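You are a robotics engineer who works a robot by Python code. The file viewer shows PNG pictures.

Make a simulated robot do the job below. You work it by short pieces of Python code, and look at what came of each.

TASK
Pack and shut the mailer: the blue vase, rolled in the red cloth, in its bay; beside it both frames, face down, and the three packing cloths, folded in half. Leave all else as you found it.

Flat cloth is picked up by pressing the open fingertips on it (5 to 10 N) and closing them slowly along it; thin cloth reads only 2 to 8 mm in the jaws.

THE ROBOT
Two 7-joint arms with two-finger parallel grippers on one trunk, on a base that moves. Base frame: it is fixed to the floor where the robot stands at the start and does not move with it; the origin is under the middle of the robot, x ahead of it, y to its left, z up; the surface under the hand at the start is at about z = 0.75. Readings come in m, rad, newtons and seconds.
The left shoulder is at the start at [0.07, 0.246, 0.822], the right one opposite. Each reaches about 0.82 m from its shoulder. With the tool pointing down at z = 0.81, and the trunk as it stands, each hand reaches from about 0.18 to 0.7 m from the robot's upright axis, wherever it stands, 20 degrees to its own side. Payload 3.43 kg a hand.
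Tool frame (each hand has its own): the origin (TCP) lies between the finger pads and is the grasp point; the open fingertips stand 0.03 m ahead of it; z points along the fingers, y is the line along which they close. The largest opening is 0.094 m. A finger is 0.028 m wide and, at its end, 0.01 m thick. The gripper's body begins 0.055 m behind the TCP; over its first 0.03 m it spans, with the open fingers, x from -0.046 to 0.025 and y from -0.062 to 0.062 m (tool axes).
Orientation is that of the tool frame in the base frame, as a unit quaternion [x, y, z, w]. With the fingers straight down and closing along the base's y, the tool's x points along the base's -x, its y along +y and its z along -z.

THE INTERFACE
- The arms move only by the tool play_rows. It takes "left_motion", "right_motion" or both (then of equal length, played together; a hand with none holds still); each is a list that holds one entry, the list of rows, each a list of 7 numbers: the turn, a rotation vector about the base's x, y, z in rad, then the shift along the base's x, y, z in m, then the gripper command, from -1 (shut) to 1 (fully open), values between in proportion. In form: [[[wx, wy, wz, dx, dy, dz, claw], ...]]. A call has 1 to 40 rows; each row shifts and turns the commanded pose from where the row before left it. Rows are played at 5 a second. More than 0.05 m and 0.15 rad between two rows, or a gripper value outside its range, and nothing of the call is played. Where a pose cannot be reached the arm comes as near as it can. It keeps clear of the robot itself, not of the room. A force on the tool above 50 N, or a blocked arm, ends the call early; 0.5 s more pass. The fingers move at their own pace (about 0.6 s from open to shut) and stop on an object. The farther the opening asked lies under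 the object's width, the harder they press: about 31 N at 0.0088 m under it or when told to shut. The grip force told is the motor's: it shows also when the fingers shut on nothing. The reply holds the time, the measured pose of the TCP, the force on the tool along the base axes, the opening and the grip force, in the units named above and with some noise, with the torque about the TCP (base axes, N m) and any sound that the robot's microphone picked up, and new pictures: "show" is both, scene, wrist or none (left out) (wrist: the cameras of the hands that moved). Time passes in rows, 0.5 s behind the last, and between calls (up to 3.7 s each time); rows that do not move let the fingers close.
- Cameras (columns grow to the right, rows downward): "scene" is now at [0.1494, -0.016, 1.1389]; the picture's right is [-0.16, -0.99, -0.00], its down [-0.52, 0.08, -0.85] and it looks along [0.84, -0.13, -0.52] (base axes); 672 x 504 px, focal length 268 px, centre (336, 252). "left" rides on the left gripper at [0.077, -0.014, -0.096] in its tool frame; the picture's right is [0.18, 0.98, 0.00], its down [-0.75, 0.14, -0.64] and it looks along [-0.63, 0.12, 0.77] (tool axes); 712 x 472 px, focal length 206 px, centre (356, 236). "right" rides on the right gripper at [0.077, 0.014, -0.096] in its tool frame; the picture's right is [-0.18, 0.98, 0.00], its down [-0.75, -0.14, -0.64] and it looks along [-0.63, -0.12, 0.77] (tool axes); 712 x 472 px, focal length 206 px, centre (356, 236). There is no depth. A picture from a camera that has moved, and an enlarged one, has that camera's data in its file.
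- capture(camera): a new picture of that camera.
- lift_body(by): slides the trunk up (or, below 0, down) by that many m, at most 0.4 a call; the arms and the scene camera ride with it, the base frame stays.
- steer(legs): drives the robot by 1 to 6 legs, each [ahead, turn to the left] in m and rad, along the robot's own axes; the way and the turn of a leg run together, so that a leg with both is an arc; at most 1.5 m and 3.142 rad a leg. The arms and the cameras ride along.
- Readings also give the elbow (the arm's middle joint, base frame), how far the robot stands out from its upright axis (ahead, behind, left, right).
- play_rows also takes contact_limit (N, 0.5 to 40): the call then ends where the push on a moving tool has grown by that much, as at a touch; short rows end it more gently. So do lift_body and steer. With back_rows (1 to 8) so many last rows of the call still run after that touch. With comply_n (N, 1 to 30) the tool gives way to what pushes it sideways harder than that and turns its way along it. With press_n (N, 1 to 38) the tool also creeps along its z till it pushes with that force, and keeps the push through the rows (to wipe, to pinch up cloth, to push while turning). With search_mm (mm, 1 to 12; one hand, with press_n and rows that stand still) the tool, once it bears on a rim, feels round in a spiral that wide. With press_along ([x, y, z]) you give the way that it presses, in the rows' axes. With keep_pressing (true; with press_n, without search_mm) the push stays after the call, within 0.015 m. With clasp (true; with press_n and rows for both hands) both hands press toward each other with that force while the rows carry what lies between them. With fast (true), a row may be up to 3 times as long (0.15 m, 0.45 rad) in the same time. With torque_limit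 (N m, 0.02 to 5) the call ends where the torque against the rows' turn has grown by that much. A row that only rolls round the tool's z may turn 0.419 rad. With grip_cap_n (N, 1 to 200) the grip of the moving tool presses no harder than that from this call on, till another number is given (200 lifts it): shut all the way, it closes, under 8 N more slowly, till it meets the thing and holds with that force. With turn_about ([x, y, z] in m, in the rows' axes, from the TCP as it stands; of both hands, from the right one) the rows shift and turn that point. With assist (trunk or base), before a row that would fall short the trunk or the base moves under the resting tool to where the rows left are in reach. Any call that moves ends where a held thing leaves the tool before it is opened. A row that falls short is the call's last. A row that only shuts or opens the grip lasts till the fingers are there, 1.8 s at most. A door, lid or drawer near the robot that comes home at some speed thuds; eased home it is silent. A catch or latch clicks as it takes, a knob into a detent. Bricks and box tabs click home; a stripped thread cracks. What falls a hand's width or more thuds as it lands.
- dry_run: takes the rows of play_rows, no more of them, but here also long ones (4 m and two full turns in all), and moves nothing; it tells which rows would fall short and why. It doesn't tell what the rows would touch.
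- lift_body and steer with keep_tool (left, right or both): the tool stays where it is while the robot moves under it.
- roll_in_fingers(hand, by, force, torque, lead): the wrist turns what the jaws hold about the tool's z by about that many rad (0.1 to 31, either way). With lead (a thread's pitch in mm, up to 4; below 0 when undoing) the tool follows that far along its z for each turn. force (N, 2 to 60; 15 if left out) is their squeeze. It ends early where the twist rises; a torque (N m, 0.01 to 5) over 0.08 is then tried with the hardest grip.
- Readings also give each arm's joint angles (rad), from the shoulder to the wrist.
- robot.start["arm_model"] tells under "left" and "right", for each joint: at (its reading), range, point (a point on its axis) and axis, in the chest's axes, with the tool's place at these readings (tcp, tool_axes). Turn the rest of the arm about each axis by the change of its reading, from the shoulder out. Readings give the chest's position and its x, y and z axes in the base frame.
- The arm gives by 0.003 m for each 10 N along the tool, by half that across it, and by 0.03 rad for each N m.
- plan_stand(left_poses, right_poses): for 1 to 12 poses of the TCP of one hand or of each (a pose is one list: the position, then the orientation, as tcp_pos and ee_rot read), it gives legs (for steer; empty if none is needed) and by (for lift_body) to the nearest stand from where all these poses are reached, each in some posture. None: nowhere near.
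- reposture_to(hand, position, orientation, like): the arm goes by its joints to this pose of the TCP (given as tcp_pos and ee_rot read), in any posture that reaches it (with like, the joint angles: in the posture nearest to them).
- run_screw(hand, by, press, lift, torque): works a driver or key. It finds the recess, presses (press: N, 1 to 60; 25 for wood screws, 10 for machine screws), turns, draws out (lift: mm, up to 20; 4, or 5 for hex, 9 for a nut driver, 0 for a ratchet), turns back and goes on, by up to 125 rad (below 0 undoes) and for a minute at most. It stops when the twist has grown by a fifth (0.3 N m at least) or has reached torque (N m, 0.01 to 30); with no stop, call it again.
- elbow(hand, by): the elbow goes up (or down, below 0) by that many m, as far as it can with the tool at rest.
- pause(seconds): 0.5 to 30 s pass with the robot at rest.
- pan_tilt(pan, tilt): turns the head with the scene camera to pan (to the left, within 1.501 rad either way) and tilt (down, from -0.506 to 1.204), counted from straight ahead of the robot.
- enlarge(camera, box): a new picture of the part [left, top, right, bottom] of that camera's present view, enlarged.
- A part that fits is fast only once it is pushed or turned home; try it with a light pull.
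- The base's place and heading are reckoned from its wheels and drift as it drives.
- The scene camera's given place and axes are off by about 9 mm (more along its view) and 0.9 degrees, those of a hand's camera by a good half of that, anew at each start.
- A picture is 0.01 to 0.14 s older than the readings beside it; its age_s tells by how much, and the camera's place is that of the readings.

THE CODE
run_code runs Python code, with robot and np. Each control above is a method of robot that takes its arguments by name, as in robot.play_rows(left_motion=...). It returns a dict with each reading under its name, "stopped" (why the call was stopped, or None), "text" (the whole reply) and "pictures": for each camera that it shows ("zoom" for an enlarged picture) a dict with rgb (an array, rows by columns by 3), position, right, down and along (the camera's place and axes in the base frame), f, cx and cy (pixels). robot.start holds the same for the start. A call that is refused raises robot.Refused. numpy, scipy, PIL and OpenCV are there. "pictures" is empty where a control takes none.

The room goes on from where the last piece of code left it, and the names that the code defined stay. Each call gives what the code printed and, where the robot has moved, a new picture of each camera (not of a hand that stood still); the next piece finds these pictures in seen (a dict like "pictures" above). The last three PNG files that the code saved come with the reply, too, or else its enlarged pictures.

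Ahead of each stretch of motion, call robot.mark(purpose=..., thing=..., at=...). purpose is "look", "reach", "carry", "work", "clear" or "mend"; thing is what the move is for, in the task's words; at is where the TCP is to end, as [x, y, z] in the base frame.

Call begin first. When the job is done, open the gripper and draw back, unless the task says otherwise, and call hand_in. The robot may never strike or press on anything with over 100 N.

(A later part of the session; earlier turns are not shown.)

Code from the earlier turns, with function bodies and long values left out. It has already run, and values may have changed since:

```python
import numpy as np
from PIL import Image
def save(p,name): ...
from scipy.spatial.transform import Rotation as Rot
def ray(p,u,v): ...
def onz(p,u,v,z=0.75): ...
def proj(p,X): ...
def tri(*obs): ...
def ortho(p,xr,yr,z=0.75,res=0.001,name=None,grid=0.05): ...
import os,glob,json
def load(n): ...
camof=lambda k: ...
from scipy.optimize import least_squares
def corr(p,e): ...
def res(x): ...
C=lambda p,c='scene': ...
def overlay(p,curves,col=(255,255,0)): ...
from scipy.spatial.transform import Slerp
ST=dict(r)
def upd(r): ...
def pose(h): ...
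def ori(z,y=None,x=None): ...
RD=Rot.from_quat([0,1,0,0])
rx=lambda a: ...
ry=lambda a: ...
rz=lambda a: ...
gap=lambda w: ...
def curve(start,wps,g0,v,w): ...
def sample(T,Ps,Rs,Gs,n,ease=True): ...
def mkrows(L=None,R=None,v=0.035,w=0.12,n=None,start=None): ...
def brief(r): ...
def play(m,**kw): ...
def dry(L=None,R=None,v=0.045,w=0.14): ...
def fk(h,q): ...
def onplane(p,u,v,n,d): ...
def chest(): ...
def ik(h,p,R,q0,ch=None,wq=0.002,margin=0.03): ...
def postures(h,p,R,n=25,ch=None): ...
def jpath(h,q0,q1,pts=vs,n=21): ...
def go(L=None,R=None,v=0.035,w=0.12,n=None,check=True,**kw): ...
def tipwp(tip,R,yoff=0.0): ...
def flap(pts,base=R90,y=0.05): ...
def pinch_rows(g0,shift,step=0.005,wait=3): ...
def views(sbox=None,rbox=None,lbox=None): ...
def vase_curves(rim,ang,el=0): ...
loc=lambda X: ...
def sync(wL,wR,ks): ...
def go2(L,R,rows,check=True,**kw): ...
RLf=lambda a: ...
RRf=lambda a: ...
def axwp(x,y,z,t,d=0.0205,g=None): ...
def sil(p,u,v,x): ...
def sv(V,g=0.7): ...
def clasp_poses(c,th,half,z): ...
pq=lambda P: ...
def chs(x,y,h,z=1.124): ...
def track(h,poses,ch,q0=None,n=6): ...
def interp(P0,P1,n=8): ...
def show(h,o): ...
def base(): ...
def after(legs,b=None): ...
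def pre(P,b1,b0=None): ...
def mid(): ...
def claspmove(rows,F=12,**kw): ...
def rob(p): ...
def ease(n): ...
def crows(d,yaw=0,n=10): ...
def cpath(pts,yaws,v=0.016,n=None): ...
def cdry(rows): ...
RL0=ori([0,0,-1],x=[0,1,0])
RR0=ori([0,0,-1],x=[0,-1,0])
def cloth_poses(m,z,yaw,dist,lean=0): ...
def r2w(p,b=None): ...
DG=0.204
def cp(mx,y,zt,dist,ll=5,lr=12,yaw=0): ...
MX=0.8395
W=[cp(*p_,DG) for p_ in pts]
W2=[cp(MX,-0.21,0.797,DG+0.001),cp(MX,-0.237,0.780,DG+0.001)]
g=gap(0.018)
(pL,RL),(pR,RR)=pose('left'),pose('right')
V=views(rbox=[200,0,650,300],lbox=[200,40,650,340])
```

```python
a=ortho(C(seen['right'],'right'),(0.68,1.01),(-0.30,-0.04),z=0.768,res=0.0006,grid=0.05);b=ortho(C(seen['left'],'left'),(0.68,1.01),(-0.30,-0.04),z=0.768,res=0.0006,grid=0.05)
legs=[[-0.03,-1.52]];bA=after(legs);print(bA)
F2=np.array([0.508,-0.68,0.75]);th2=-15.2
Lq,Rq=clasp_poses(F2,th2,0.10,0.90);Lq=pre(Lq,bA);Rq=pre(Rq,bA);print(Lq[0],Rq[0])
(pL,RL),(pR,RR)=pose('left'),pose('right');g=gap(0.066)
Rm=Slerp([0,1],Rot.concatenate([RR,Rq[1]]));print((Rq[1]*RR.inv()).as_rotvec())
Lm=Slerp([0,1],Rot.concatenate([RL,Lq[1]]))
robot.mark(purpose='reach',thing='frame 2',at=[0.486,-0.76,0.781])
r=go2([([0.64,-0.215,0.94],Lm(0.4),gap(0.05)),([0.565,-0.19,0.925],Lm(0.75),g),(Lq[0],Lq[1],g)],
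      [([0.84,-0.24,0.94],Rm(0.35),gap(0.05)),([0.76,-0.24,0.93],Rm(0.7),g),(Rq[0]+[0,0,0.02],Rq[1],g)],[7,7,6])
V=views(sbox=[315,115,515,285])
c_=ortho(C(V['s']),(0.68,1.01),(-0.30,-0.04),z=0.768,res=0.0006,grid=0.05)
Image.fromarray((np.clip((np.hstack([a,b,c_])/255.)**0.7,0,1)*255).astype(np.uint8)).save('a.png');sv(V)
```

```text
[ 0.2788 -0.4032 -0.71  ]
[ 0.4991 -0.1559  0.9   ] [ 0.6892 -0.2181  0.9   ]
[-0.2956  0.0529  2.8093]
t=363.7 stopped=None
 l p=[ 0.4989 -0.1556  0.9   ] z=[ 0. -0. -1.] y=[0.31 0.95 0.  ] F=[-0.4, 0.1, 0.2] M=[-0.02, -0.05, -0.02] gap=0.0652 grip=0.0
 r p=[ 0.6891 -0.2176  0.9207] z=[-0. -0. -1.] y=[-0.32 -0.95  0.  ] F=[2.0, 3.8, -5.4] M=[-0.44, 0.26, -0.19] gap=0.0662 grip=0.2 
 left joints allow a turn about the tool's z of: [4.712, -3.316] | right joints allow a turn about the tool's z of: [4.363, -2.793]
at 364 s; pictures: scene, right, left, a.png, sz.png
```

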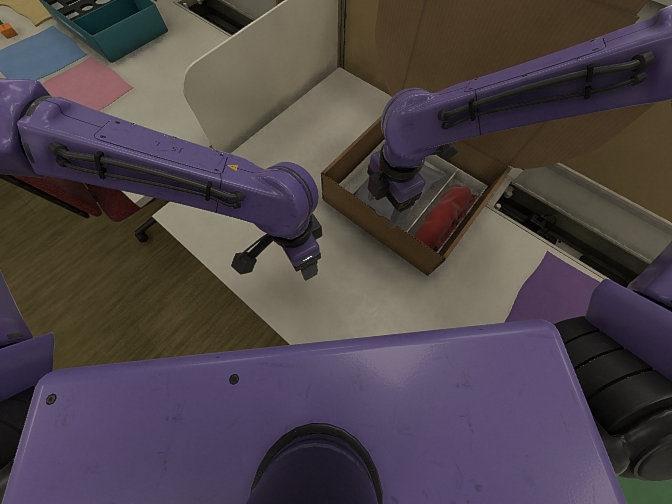

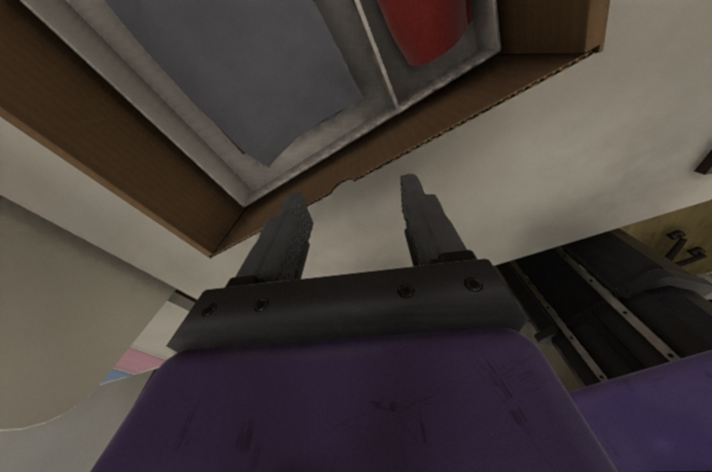

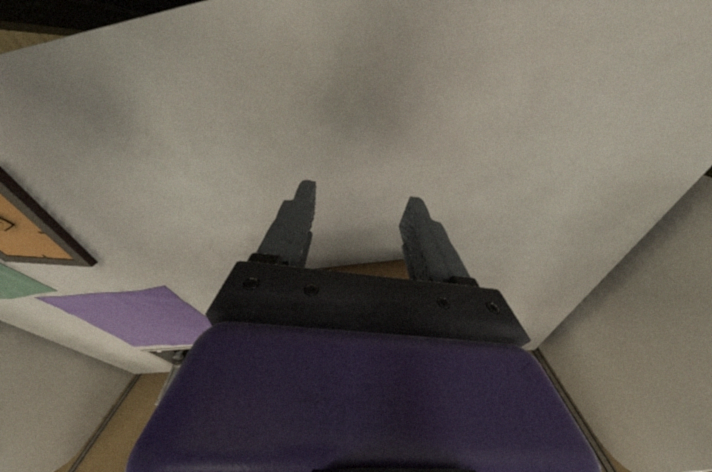

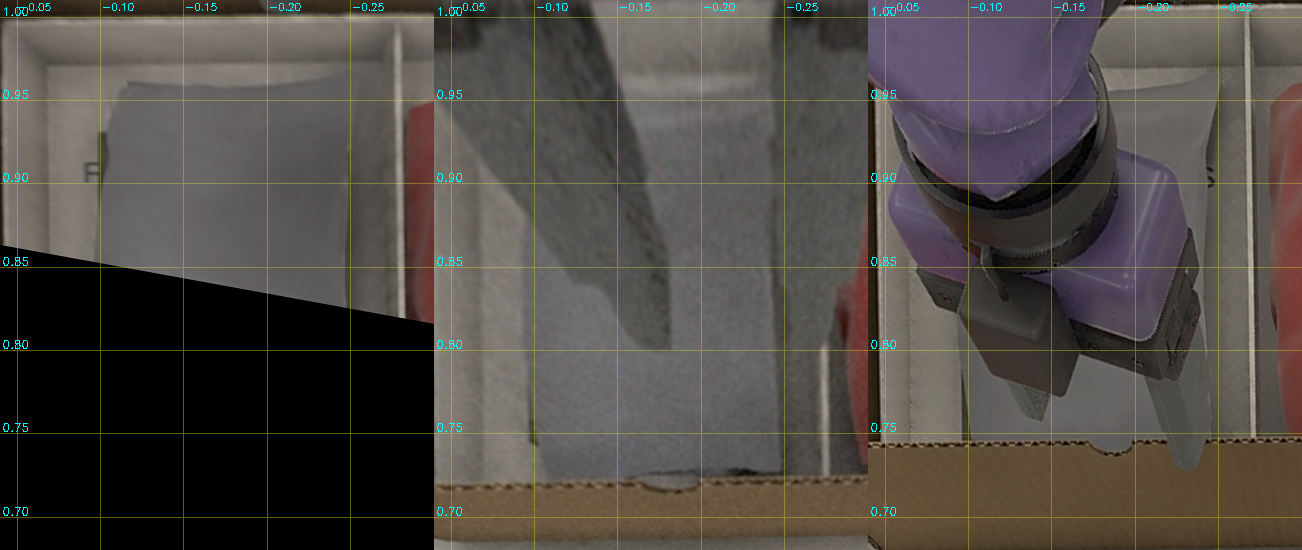

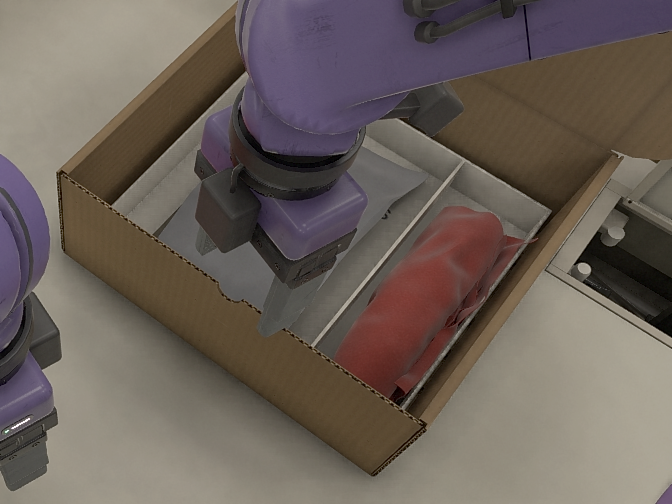

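```python
Vn=views(rbox=[130,20,400,200]);sv(Vn,0.55)
r=upd(robot.steer(legs=legs));brief(r);print(base())
V=views(rbox=[245,130,485,290],lbox=[245,130,485,290]);
Image.fromarray(np.vstack([(np.clip((np.asarray(V[k]['rgb'])/255.)**0.7,0,1)*255).astype(np.uint8) for k in 'rl'])).save('a.png')
```

```text
t=367.9 stopped=None
 l p=[ 0.5323 -0.5857  0.8997] z=[ 0.  0. -1.] y=[ 0.96 -0.28  0.  ] F=[0.1, 0.2, -0.4] M=[-0.01, 0.01, -0.02] gap=0.0652 grip=0.1
 r p=[ 0.4774 -0.7782  0.9202] z=[-0.  0. -1.] y=[-0.96  0.28  0.  ] F=[4.1, -1.8, -5.1] M=[0.24, 0.5, -0.19] gap=0.0662 grip=0.0 
 
[ 0.2769 -0.4049 -0.721 ]
at 368 s; pictures: scene, right, left, rz.png, a.png
```

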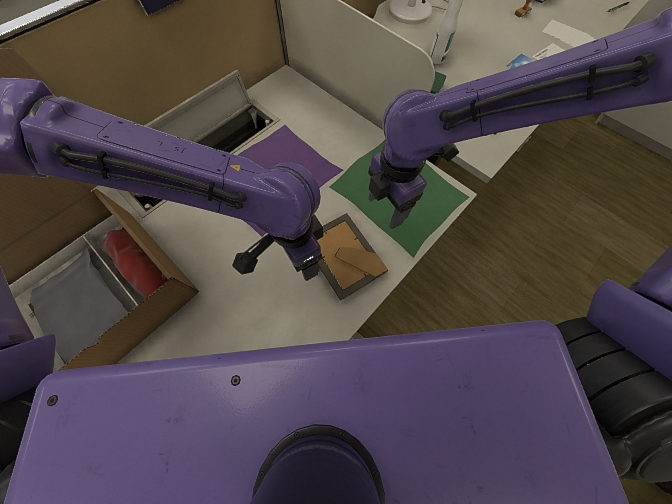

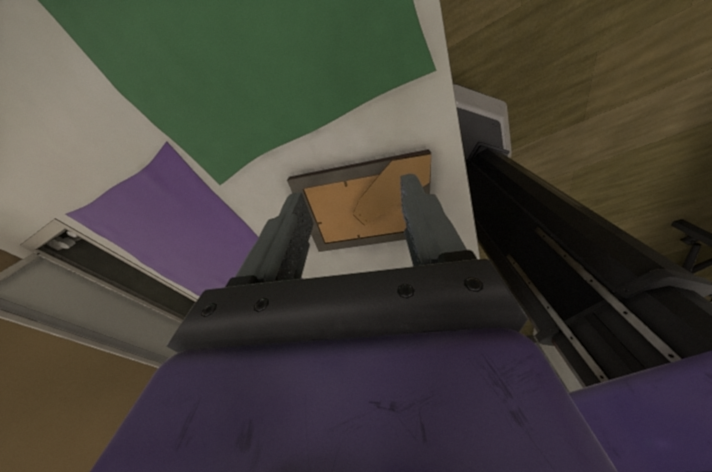

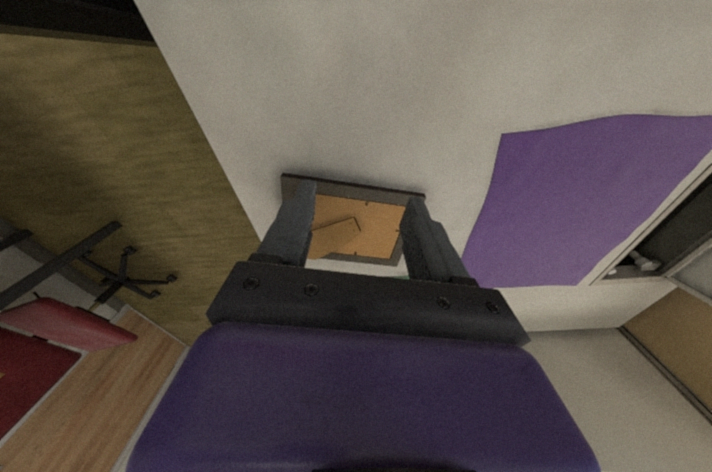

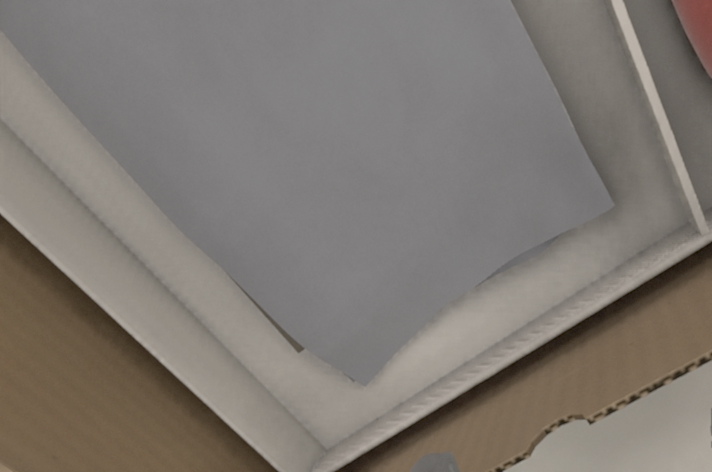

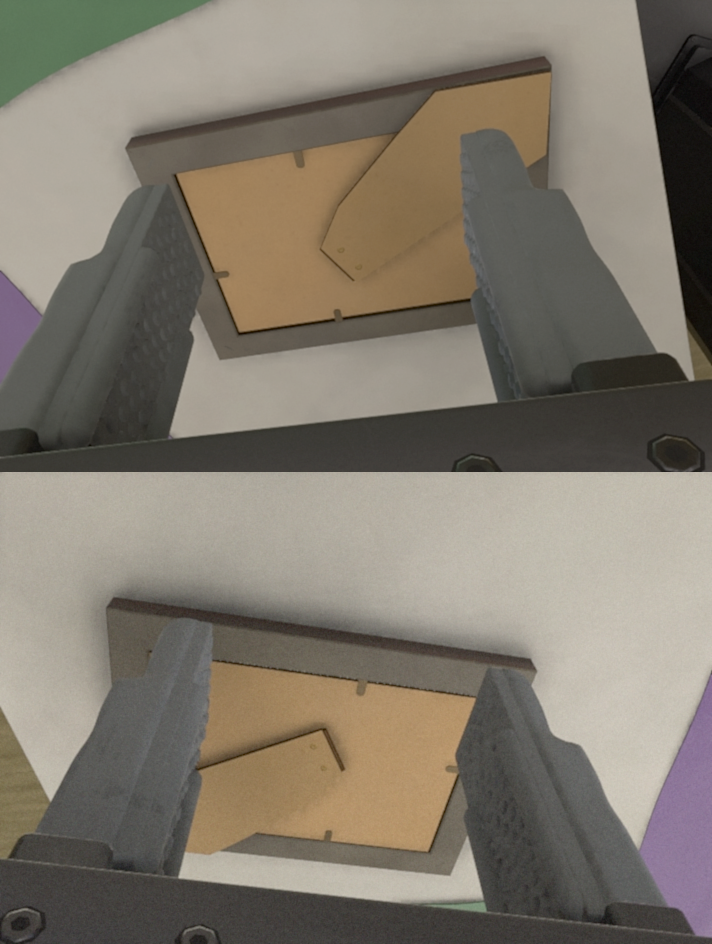

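```python
pl=C(V['l'],'left');pr=C(V['r'],'right')
cb=np.array([onz(pl,114,598-472,0.7485),onz(pr,545,57,0.7485),onz(pr,134,138,0.7485),onz(pl,531,659-472,0.7485)]);print(cb,np.linalg.norm(cb-np.roll(cb,1,0),axis=1))
F2=cb.mean(0);d=(cb[2]-cb[1])+(cb[3]-cb[0]);th2=np.degrees(np.arctan2(d[1],d[0]));print(F2,th2)
La,Ra=clasp_poses(F2,th2,0.087,0.792);Lb,Rb=clasp_poses(F2,th2,0.0862,0.776)
if abs(th2+15.5)<4 and np.linalg.norm(F2[:2]-[0.508,-0.68])<0.02:
    robot.mark(purpose='reach',thing='frame 2',at=list(map(float,Rb[0])))
    r=go(L=[La],R=[Ra],v=0.025)
    r=go(L=[Lb],R=[Rb],v=0.003,contact_limit=4)
    print(ST['left_joint angles'],ST['right_joint angles'])
```

```text
[[ 0.4357 -0.5998  0.7485]
 [ 0.3993 -0.7306  0.7485]
 [ 0.579  -0.7806  0.7485]
 [ 0.6162 -0.6491  0.7485]] [0.1871 0.1358 0.1865 0.1366]
[ 0.5076 -0.69    0.7485] -15.411855177521526
t=369.9 stopped=None
 l p=[ 0.53   -0.6059  0.7921] z=[ 0.  0. -1.] y=[ 0.96 -0.27 -0.  ] F=[-0.3, 0.1, 0.4] M=[0.0, -0.02, 0.0] gap=0.0652 grip=0.1
 r p=[ 0.4844 -0.7733  0.7917] z=[-0. -0. -1.] y=[-0.96  0.26  0.  ] F=[3.9, -1.6, -5.0] M=[0.23, 0.46, -0.18] gap=0.0662 grip=0.0 
 left joints allow a turn about the tool's z of: [4.014, -2.443] | right joints allow a turn about the tool's z of: [4.538, -2.618]
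t=371.8 stopped=stopped in row 7 (left hand): the force on the tool changed by as much as was asked; the commanded pose now lies on the row's line, as far along as the tool got
 l p=[ 0.5313 -0.6069  0.7806] z=[ 0.  0. -1.] y=[ 0.96 -0.27 -0.  ] F=[-0.2, 0.1, 1.0] M=[-0.04, 0.0, 0.0] gap=0.0652 grip=0.1
 r p=[ 0.485  -0.7737  0.7801] z=[-0. -0. -1.] y=[-0.96  0.26 -0.  ] F=[0.5, -0.1, 0.3] M=[0.05, 0.07, 0.01] gap=0.0662 grip=0.1 
 left joints allow a turn about the tool's z of: [4.014, -2.443] | right joints allow a turn about the tool's z of: [4.712, -2.618] | stopped in row 7 (left hand): the force on the tool changed by as much as was asked; the commanded pose now lies on the row's line, as far along as the tool got
[1.73, 0.257, 0.984, 2.051, -1.358, -1.197, 0.991] [2.053, 0.408, 0.574, 2.047, -1.232, -0.812, -0.466]
at 372 s; pictures: scene, right, left
```

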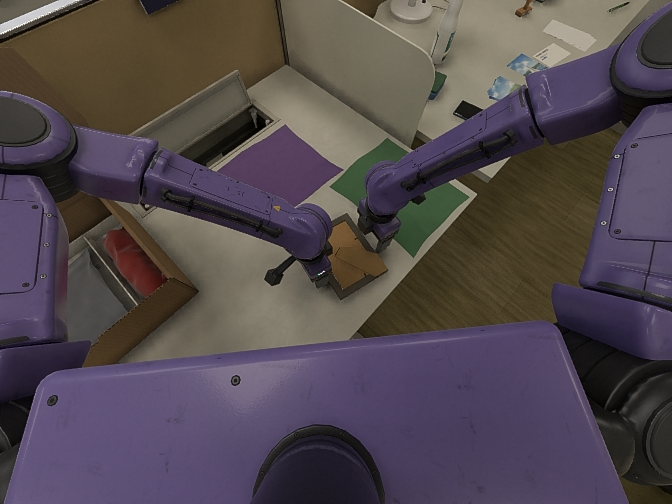

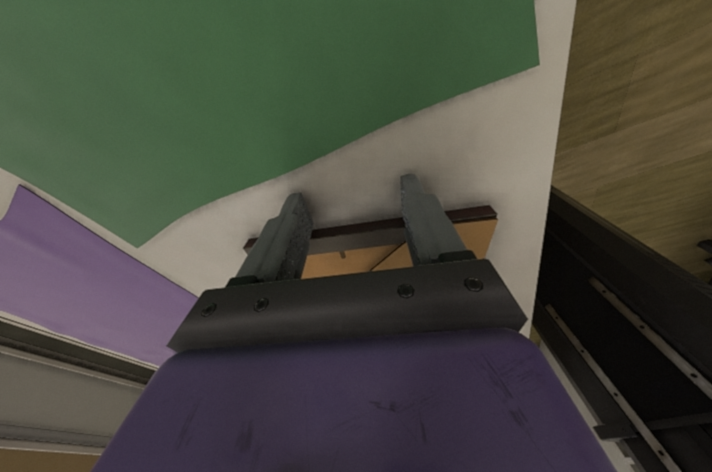

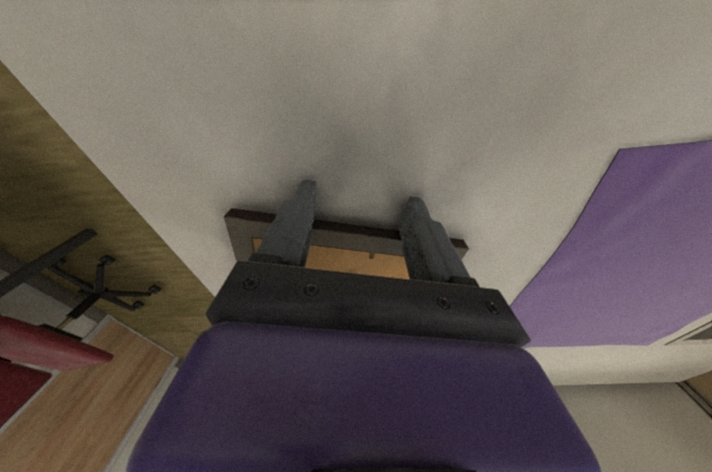

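```python
robot.mark(purpose='carry',thing='frame 2',at=[0.84,-0.25,0.803])
r=claspmove([[0]*6]*6+[[0,0,0,0,0,z] for z in(0.002,0.004,0.006,0.008)],F=15)
dd=np.linalg.norm(pose('left')[0]-pose('right')[0]);wt=r['left_ft_force'][2]+r['right_ft_force'][2];print(dd,wt)
legs=[[0.03,1.07]];bB=after(legs);print(bB)
dy=-th2-np.degrees(1.07);m0=mid();m1=np.r_[r2w([0.43,-0.11]),0.93]
rows=cpath([m0+[0,0,0.04],m1],[dy*0.25,dy],v=0.016);t=cdry(rows);print(len(rows),dy,m1,t)
if 0.16<dd<0.167 and wt<-1.2 and 'every row' in t:
    r=claspmove(rows,F=17);print(np.linalg.norm(pose('left')[0]-pose('right')[0]))
```

```text
t=374.3 stopped=None
 l p=[ 0.5296 -0.6115  0.7988] z=[ 0.01  0.01 -1.  ] y=[ 0.96 -0.27  0.  ] F=[4.6, 14.6, -1.1] M=[0.29, -0.08, 0.03] gap=0.0653 grip=0.3
 r p=[ 0.4857 -0.7692  0.7996] z=[-0.   -0.02 -1.  ] y=[-0.96  0.27 -0.  ] F=[-4.3, -14.7, -1.4] M=[-0.37, 0.15, 0.0] gap=0.0661 grip=0.1 
 left joints allow a turn about the tool's z of: [4.014, -2.443] | right joints allow a turn about the tool's z of: [4.363, -2.618]
0.16369832008911997 -2.5
[ 0.305  -0.4101  0.351 ]
19 -45.894628901476565 [ 0.528  -0.7709  0.93  ] every row is in reach
t=378.6 stopped=None
 l p=[ 0.5981 -0.7307  0.9302] z=[ 0.01  0.01 -1.  ] y=[ 0.48 -0.88  0.  ] F=[14.4, 9.9, -0.9] M=[0.06, 0.03, -0.2] gap=0.0653 grip=0.1
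 r p=[ 0.4536 -0.8081  0.9291] z=[-0.01 -0.   -1.  ] y=[-0.48  0.88  0.  ] F=[-13.0, -9.3, -0.1] M=[-0.08, 0.22, -0.19] gap=0.0662 grip=0.0 
 left joints allow a turn about the tool's z of: [3.491, -3.665] | right joints allow a turn about the tool's z of: [3.665, -3.491]
0.16392748396775933
at 379 s; pictures: scene, right, left
```

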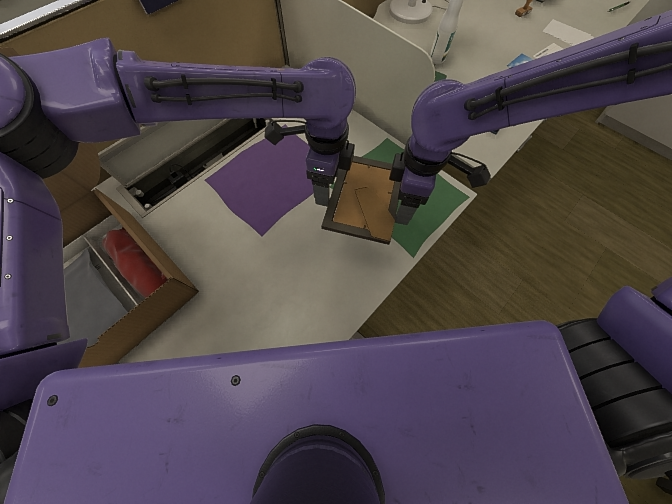

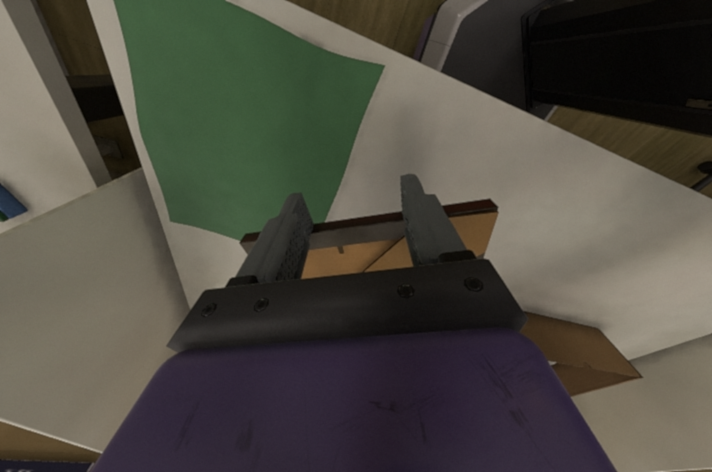

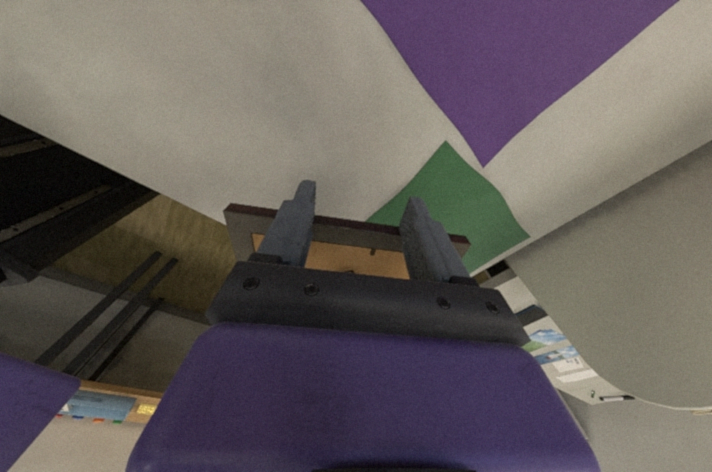

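```python
keepA={k:C(seen[k],k) for k in seen};bKeep=base()
r=upd(robot.steer(legs=legs));brief(r);print(base(),mid(),np.linalg.norm(pose('left')[0]-pose('right')[0]))
```

```text
t=392.0 stopped=None
 l p=[ 0.746  -0.2795  0.9303] z=[-0.    0.02 -1.  ] y=[1.   0.01 0.  ] F=[-2.4, 17.7, -0.8] M=[0.06, 0.04, -0.19] gap=0.0653 grip=0.6
 r p=[ 0.7465 -0.4434  0.9297] z=[ 0.   -0.01 -1.  ] y=[-1.   -0.01 -0.  ] F=[1.9, -16.2, 0.1] M=[-0.3, -0.03, -0.19] gap=0.0662 grip=0.0 
 
[ 0.3069 -0.4079  0.359 ] [ 0.7463 -0.3615  0.93  ] 0.16390186088022307
at 392 s; pictures: scene, right, left
```

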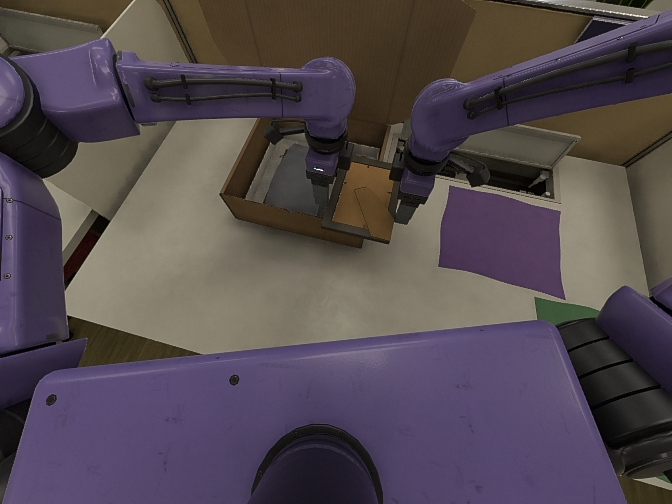

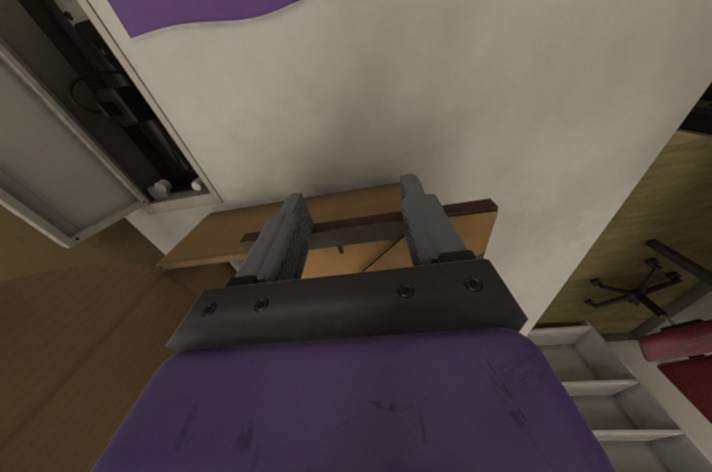

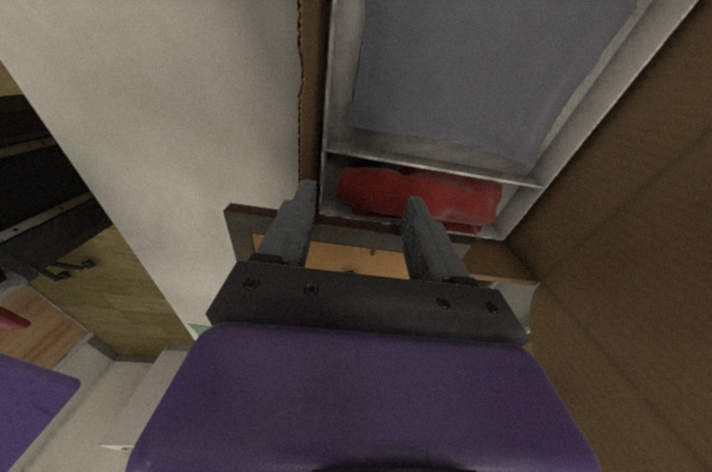

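```python
pl=C(seen['left'],'left');sc=C(seen['scene']);keepB={k:C(seen[k],k) for k in seen}
d0=onz(pl,325,150,0.787);d1=onz(pl,541,186,0.787);print('div',d0,d1,np.degrees(np.arctan2(*(d1-d0)[[1,0]])))
print('FLtop',onz(sc,220,194,0.864),'trayBR',onz(pl,504,239,0.787))
a=ortho(pl,(0.66,1.03),(-0.42,-0.02),z=0.787,res=0.0007,grid=0.05);b=ortho(pl,(0.66,1.03),(-0.42,-0.02),z=0.77,res=0.0007,grid=0.05)
Image.fromarray((np.clip((np.hstack([a,b])/255.)**0.7,0,1)*255).astype(np.uint8)).save('a.png')
```

```text
div [ 0.7079 -0.2786  0.787 ] [ 0.9838 -0.2739  0.787 ] 0.9715826451143755
FLtop [ 0.6896 -0.0441  0.864 ] trayBR [ 0.9922 -0.3622  0.787 ]
at 392 s; pictures: a.png
```

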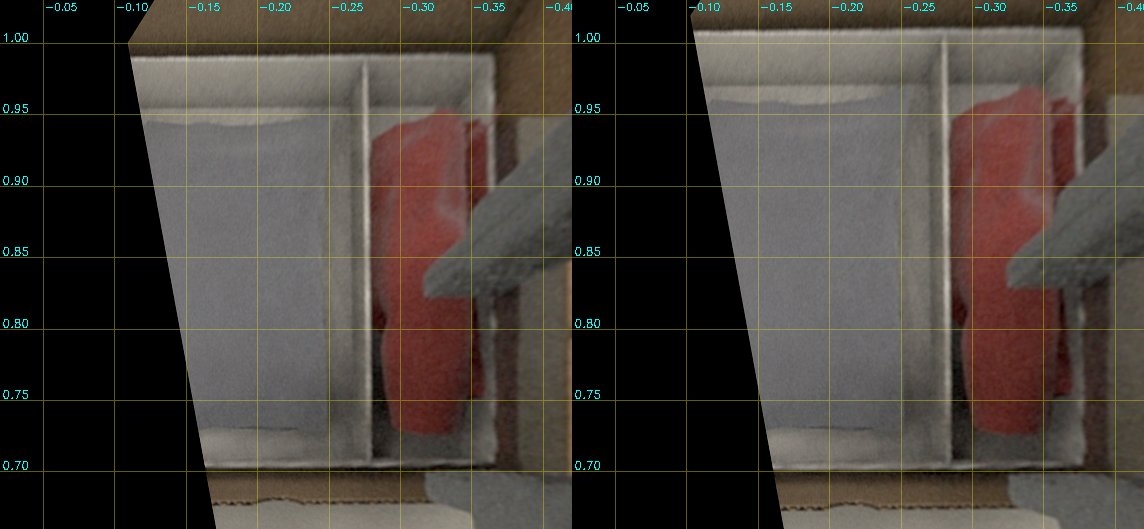

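```python
rows=cpath([[0.815,-0.215,0.928],[0.841,-0.171,0.895],[0.843,-0.168,0.826]],[0.5,0.7,0.7],v=0.018)
t=cdry(rows);print(len(rows),t)
if 'every row is in reach' in t:
    r=claspmove(rows,F=16);print(mid())
    if np.linalg.norm(mid()[:2]-[0.843,-0.168])<0.004 and not r['stopped']:
        r=claspmove([[0,0,0,0,0,-z] for z in(0.004,0.004,0.004,0.003,0.003,0.002,0.002,0.002,0.002,0.002,0.002)],F=14,contact_limit=5);print(mid())
    V=views(rbox=[150,30,560,300],sbox=[200,90,400,260]);sv(V)
```

```text
20 every row is in reach
t=396.6 stopped=None
 l p=[ 0.8437 -0.1225  0.8271] z=[ 0.   -0.03 -1.  ] y=[ 1.    0.03 -0.  ] F=[2.8, 17.7, 0.2] M=[-1.26, 0.22, 0.1] gap=0.0652 grip=0.0
 r p=[ 0.8452 -0.2098  0.8273] z=[ 0.    0.02 -1.  ] y=[-1.   -0.02 -0.  ] F=[-1.2, -14.2, 4.1] M=[1.01, 0.03, 0.1] gap=0.0660 grip=0.1 
 left joints allow a turn about the tool's z of: [2.443, -4.363] | right joints allow a turn about the tool's z of: [3.491, -3.142]
[ 0.8444 -0.1661  0.8272]
t=397.9 stopped=stopped in row 4 (left hand): the force on the tool changed by as much as was asked (hand on the other arm); the commanded pose now lies on the row's line, as far along as the tool got
 l p=[ 0.8436 -0.1221  0.8212] z=[-0.   -0.04 -1.  ] y=[ 1.    0.03 -0.  ] F=[0.8, 3.6, 0.3] M=[-0.36, 0.18, -0.01] gap=0.0652 grip=0.0
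 r p=[ 0.8456 -0.2096  0.8232] z=[-0.01  0.03 -1.  ] y=[-1.   -0.02  0.01] F=[-0.2, -2.4, 4.3] M=[0.18, 0.1, 0.06] gap=0.0662 grip=0.1 
 left joints allow a turn about the tool's z of: [2.443, -2.443] | right joints allow a turn about the tool's z of: [2.094, -2.793] | stopped in row 4 (left hand): the force on the tool changed by as much as was asked (hand on the other arm); the commanded pose now lies on the row's line, as far along as the tool got
[ 0.8446 -0.1658  0.8222]
at 398 s; pictures: scene, right, left, sz.png, rz.png
```

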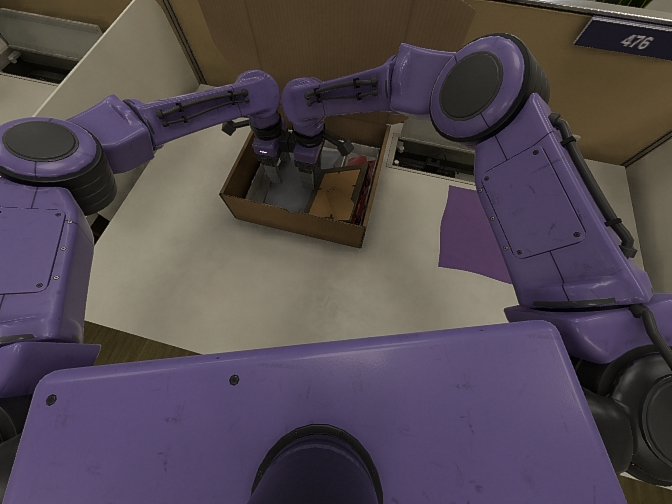

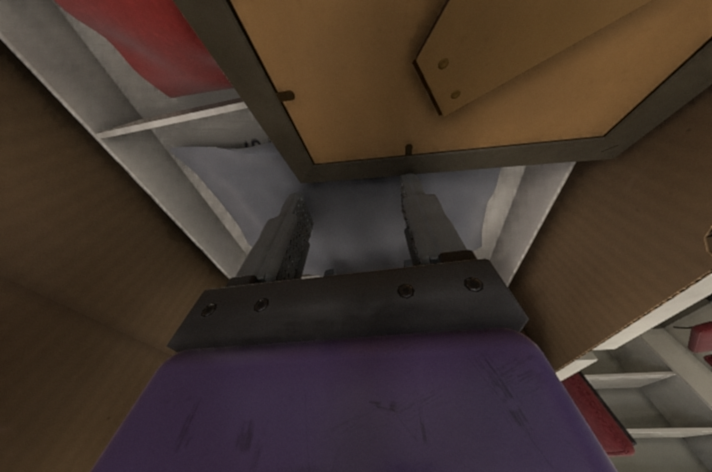

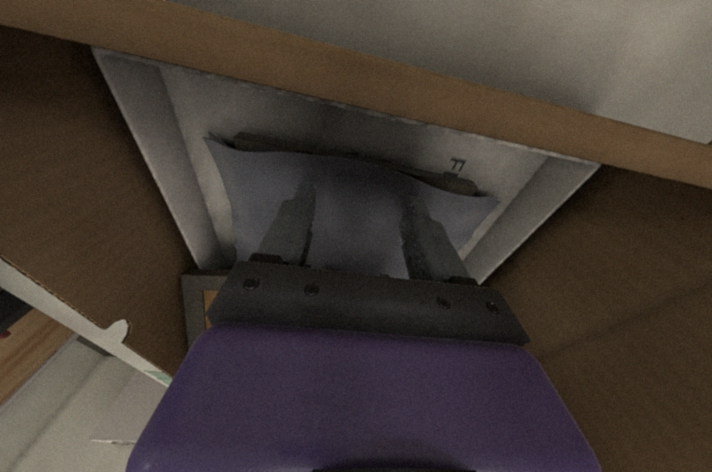

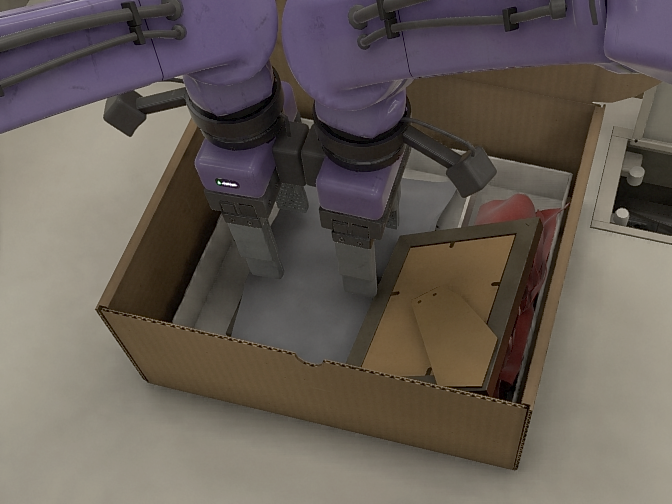

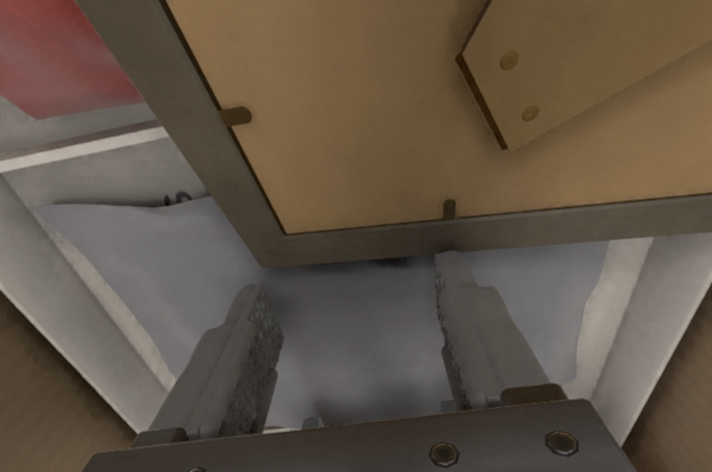

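```python
pr=C(V['r'],'right');ps=C(V['s']);prf=C(seen['right'],'right');plf=C(seen['left'],'left')
print('FL',tri((pr,264,266),(ps,402,237)))
print('recess FL',tri((pr,286,234),(ps,411,247)))
print('hinge',tri((pr,507,150),(ps,411,303)),tri((pr,457,58),(ps,439,284)))
print('NL',tri((prf,612,156),(plf,182,276)))
print('recess NL',tri((prf,604,136),(plf,203,290)))
V2=views(sbox=[295,145,395,235],rbox=[130,0,712,240]);sv(V2)
```

```text
FL (array([ 0.8839, -0.2235,  0.776 ]), [0.0010577494032243885, 0.0010577494032243558])
recess FL (array([ 0.8691, -0.2372,  0.7829]), [0.00012212875713485415, 0.00012212875713492807])
hinge (array([ 0.7957, -0.2586,  0.8052]), [6.405278410408106e-05, 6.405278410412449e-05]) (array([ 0.8121, -0.2801,  0.8174]), [0.001263928308526984, 0.0012639283085268992])
NL (array([ 0.6991, -0.2223,  0.8034]), [0.0004003925819915996, 0.00040039258199157165])
recess NL (array([ 0.7147, -0.2366,  0.8072]), [3.099008036794475e-05, 3.099008036786713e-05])
at 398 s; pictures: sz.png, rz.png
```

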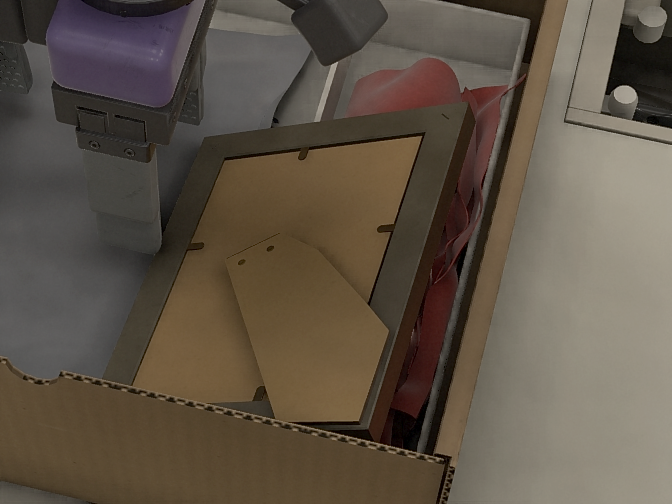

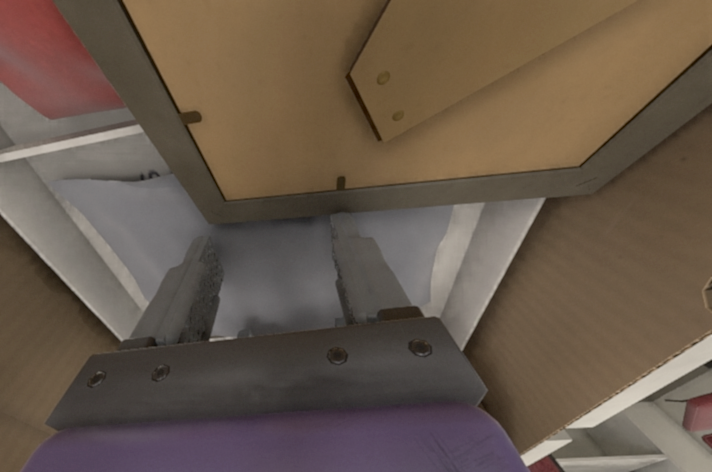

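```python
(pL,RL),(pR,RR)=pose('left'),pose('right')
robot.mark(purpose='mend',thing='frame 2',at=[0.80,-0.391,0.868])
r=go2([(pL+[0,0.018,0.012],RL0),([0.825,-0.10,0.85],RL0),([0.80,-0.105,0.865],RL0,gap(0.055)),([0.785,-0.115,0.865],RL0,gap(0.045))],
      [(pR+[0,-0.002,0.02],RR0),([0.843,-0.218,0.905],rz(-8)*RR0),([0.82,-0.31,0.925],rz(-50)*RR0,gap(0.055)),([0.80,-0.391,0.912],RD,gap(0.05))],[2,4,5,5],check=False)
V=views(rbox=[200,0,650,300],sbox=[280,130,400,250],lbox=[150,0,560,280]);sv(V)
```

```text
t=402.3 stopped=None
 l p=[ 0.7857 -0.1153  0.8654] z=[ 0.    0.02 -1.  ] y=[1. 0. 0.] F=[1.0, 1.8, -0.1] M=[-0.24, 0.2, 0.02] gap=0.0462 grip=0.1
 r p=[ 0.7998 -0.3913  0.9111] z=[-0.01 -0.   -1.  ] y=[-0.  1. -0.] F=[-2.5, -2.1, 4.3] M=[0.23, -0.31, 0.15] gap=0.0492 grip=0.2 
 left joints allow a turn about the tool's z of: [2.618, -4.363] | right joints allow a turn about the tool's z of: [1.396, -4.887]
at 402 s; pictures: scene, right, left, sz.png, rz.png, lz.png
```

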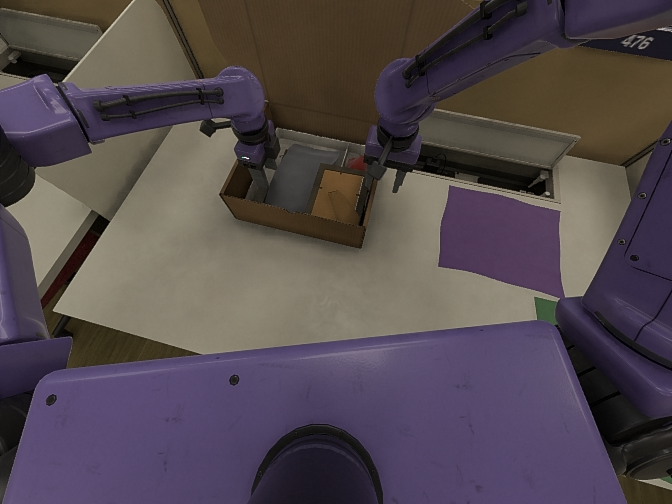

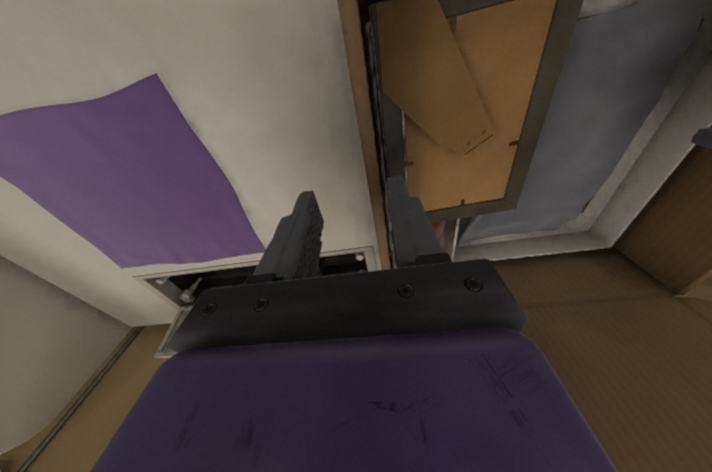

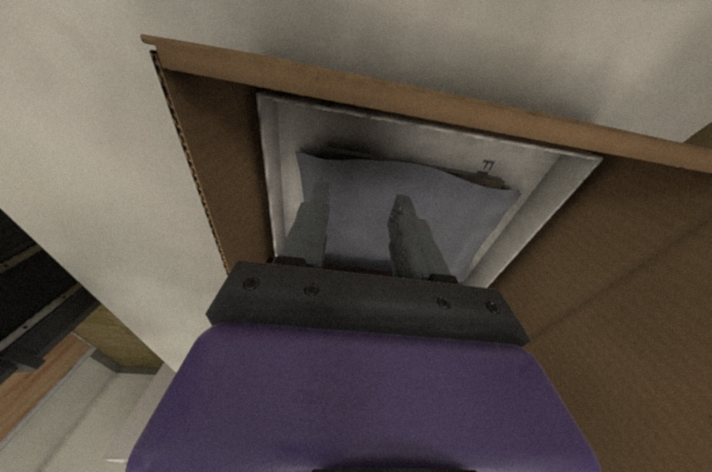

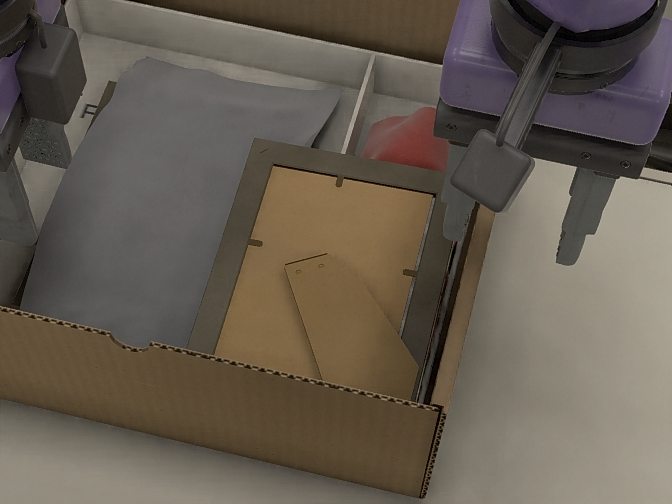

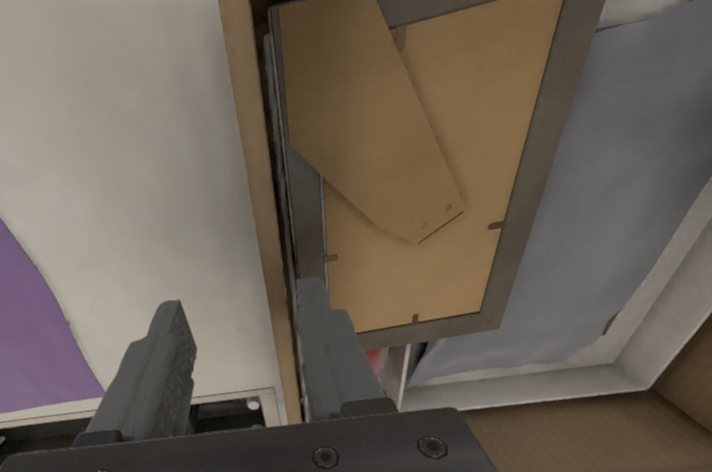

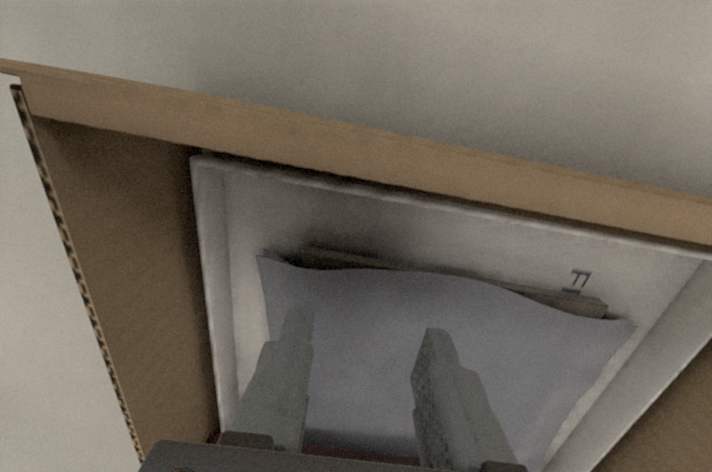

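```python
pr=C(V['r'],'right');ps=C(V['s'])
T_={'FL':((499,329),(254,139)),'rFL':((480,312),(273,164)),'h1':((464,211),(285,264)),'h2':((418,243),(327,253)),'standR':((290,146),(418,367)),'tabL':((488,226),(263,243)),'tabR':((338,258),(402,272)),'tabF':((416,314),(339,187))}
for k,(a,b) in T_.items():
    X,e=tri((pr,*a),(ps,*b));print(k,X.round(4),np.round(e,4))
print('wall in',onz(pr,250,20,0.864),onz(pr,280,250,0.864),onz(pr,300,410,0.864),'out',onz(pr,222,20,0.864),onz(pr,264,250,0.864))
print('frame right edge',onz(pr,269,10,0.815),onz(pr,283,150,0.815),onz(pr,296,270,0.815))
V2=views(rbox=[330,0,450,200]);sv(V2,0.5)
```

```text
FL [ 0.8837 -0.2204  0.803 ] [0.0006 0.0006]
rFL [ 0.8671 -0.2375  0.8029] [0.0001 0.0001]
h1 [ 0.7943 -0.2659  0.8064] [0.0007 0.0007]
h2 [ 0.8091 -0.2882  0.8052] [0.001 0.001]
standR [ 0.7455 -0.3599  0.809 ] [0.0015 0.0015]
tabL [ 0.8065 -0.2487  0.8042] [0.0009 0.0009]
tabR [ 0.8122 -0.3348  0.7992] [0.001 0.001]
tabF [ 0.8607 -0.282   0.8033] [0.0001 0.0001]
wall in [ 0.7058 -0.3749  0.864 ] [ 0.7765 -0.3739  0.864 ] [ 0.8804 -0.373   0.864 ] out [ 0.7043 -0.3833  0.864 ] [ 0.7753 -0.3808  0.864 ]
frame right edge [ 0.6982 -0.3659  0.815 ] [ 0.7457 -0.3655  0.815 ] [ 0.8081 -0.3643  0.815 ]
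at 402 s; pictures: rz.png
```

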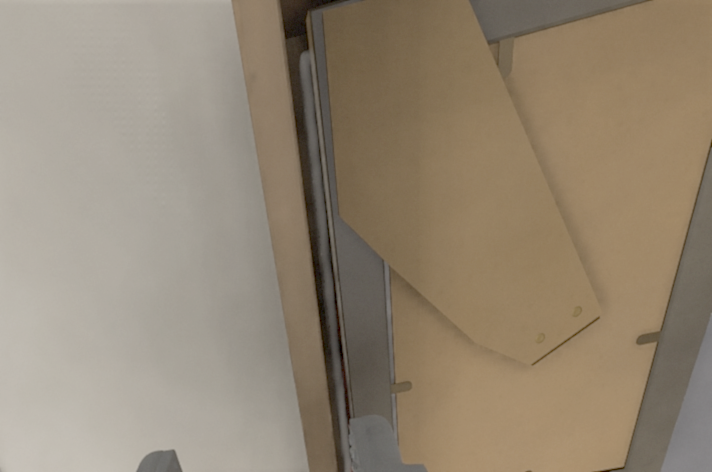

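```python
fs=sorted(glob.glob('pics/*.json'));print([f[5:-5] for f in fs[-75:]])
```

```text
['528_zoom', '529_zoom', '530_left', '530_right', '530_scene', '533_zoom', '534_zoom', '535_zoom', '536_left', '536_right', '536_scene', '539_zoom', '540_zoom', '541_zoom', '542_left', '542_right', '542_scene', '545_scene', '546_left', '546_right', '546_scene', '547_zoom', '549_left', '549_right', '549_scene', '551_zoom', '552_zoom', '553_left', '553_right', '553_scene', '556_zoom', '557_zoom', '558_left', '558_right', '558_scene', '562_zoom', '563_zoom', '564_left', '564_right', '564_scene', '567_zoom', '568_left', '568_right', '568_scene', '569_zoom', '570_scene', '571_zoom', '572_zoom', '573_left', '573_right', '573_scene', '578_left', '578_right', '578_scene', '582_left', '582_right', '582_scene', '583_scene', '584_left', '584_right', '584_scene', '588_zoom', '589_zoom', '590_left', '590_right', '590_scene', '591_zoom', '592_zoom', '594_zoom', '595_zoom', '596_zoom', '597_left', '597_right', '597_scene', '598_zoom']
at 402 s; pictures: none, as the robot has not moved
```

```python
p0=C(load('571_zoom'),'right')
fe={'FL':(220,359),'rFL':(238,335),'h1':(354,281),'h2':(320,249),'standR':(435,91),'tabL':(337,310),'tabR':(300,167),'tabF':(229,274),'rFR':(175,175),'FR':(126,148),'NR':(551,66)}
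zz={'h1':0.761,'h2':0.761,'standR':0.7625}
Mw={k:onz(p0,*v,zz.get(k,0.759)) for k,v in fe.items()}
Q=rz(-th2);M={k:Q.apply(v-[F2[0],F2[1],0.759]) for k,v in Mw.items()}
for k in M: print(k,M[k].round(4))
def fitF(obs,x0):
    def f(x):
        R_=Rot.from_rotvec(x[3:]);return np.concatenate([proj(p_,R_.apply(M[k])+x[:3])-uv for p_,k,uv in obs])
    s=least_squares(f,x0);return s.x[:3].round(4),np.degrees(s.x[3:]).round(1),np.abs(s.fun).max().round(1)
x0=[0.79,-0.29,0.81,0,0,0]
print(fitF([(pr,k,np.array(v[0])) for k,v in T_.items()],x0))
print(fitF([(ps,k,np.array(v[1])) for k,v in T_.items()]+[(ps,'rFR',np.array([435,195]))],x0))
```

```text
FL [0.094  0.0679 0.    ]
rFL [0.0778 0.0514 0.    ]
h1 [0.0056 0.0247 0.002 ]
h2 [0.019  0.0013 0.002 ]
standR [-0.045  -0.0681  0.0035]
tabL [0.0186 0.0442 0.    ]
tabR [ 0.0189 -0.0438  0.    ]
tabF [0.0697 0.0087 0.    ]
rFR [ 0.077  -0.0513  0.    ]
FR [ 0.094  -0.0685  0.    ]
NR [-0.0932 -0.0676  0.    ]
(array([ 0.7885, -0.293 ,  0.8058]), array([-1.9, -1.6,  1.2]), np.float64(2.2))
(array([ 0.7899, -0.2904,  0.8041]), array([-1.8, -0.7,  0.6]), np.float64(2.9))
at 402 s; pictures: none, as the robot has not moved
```

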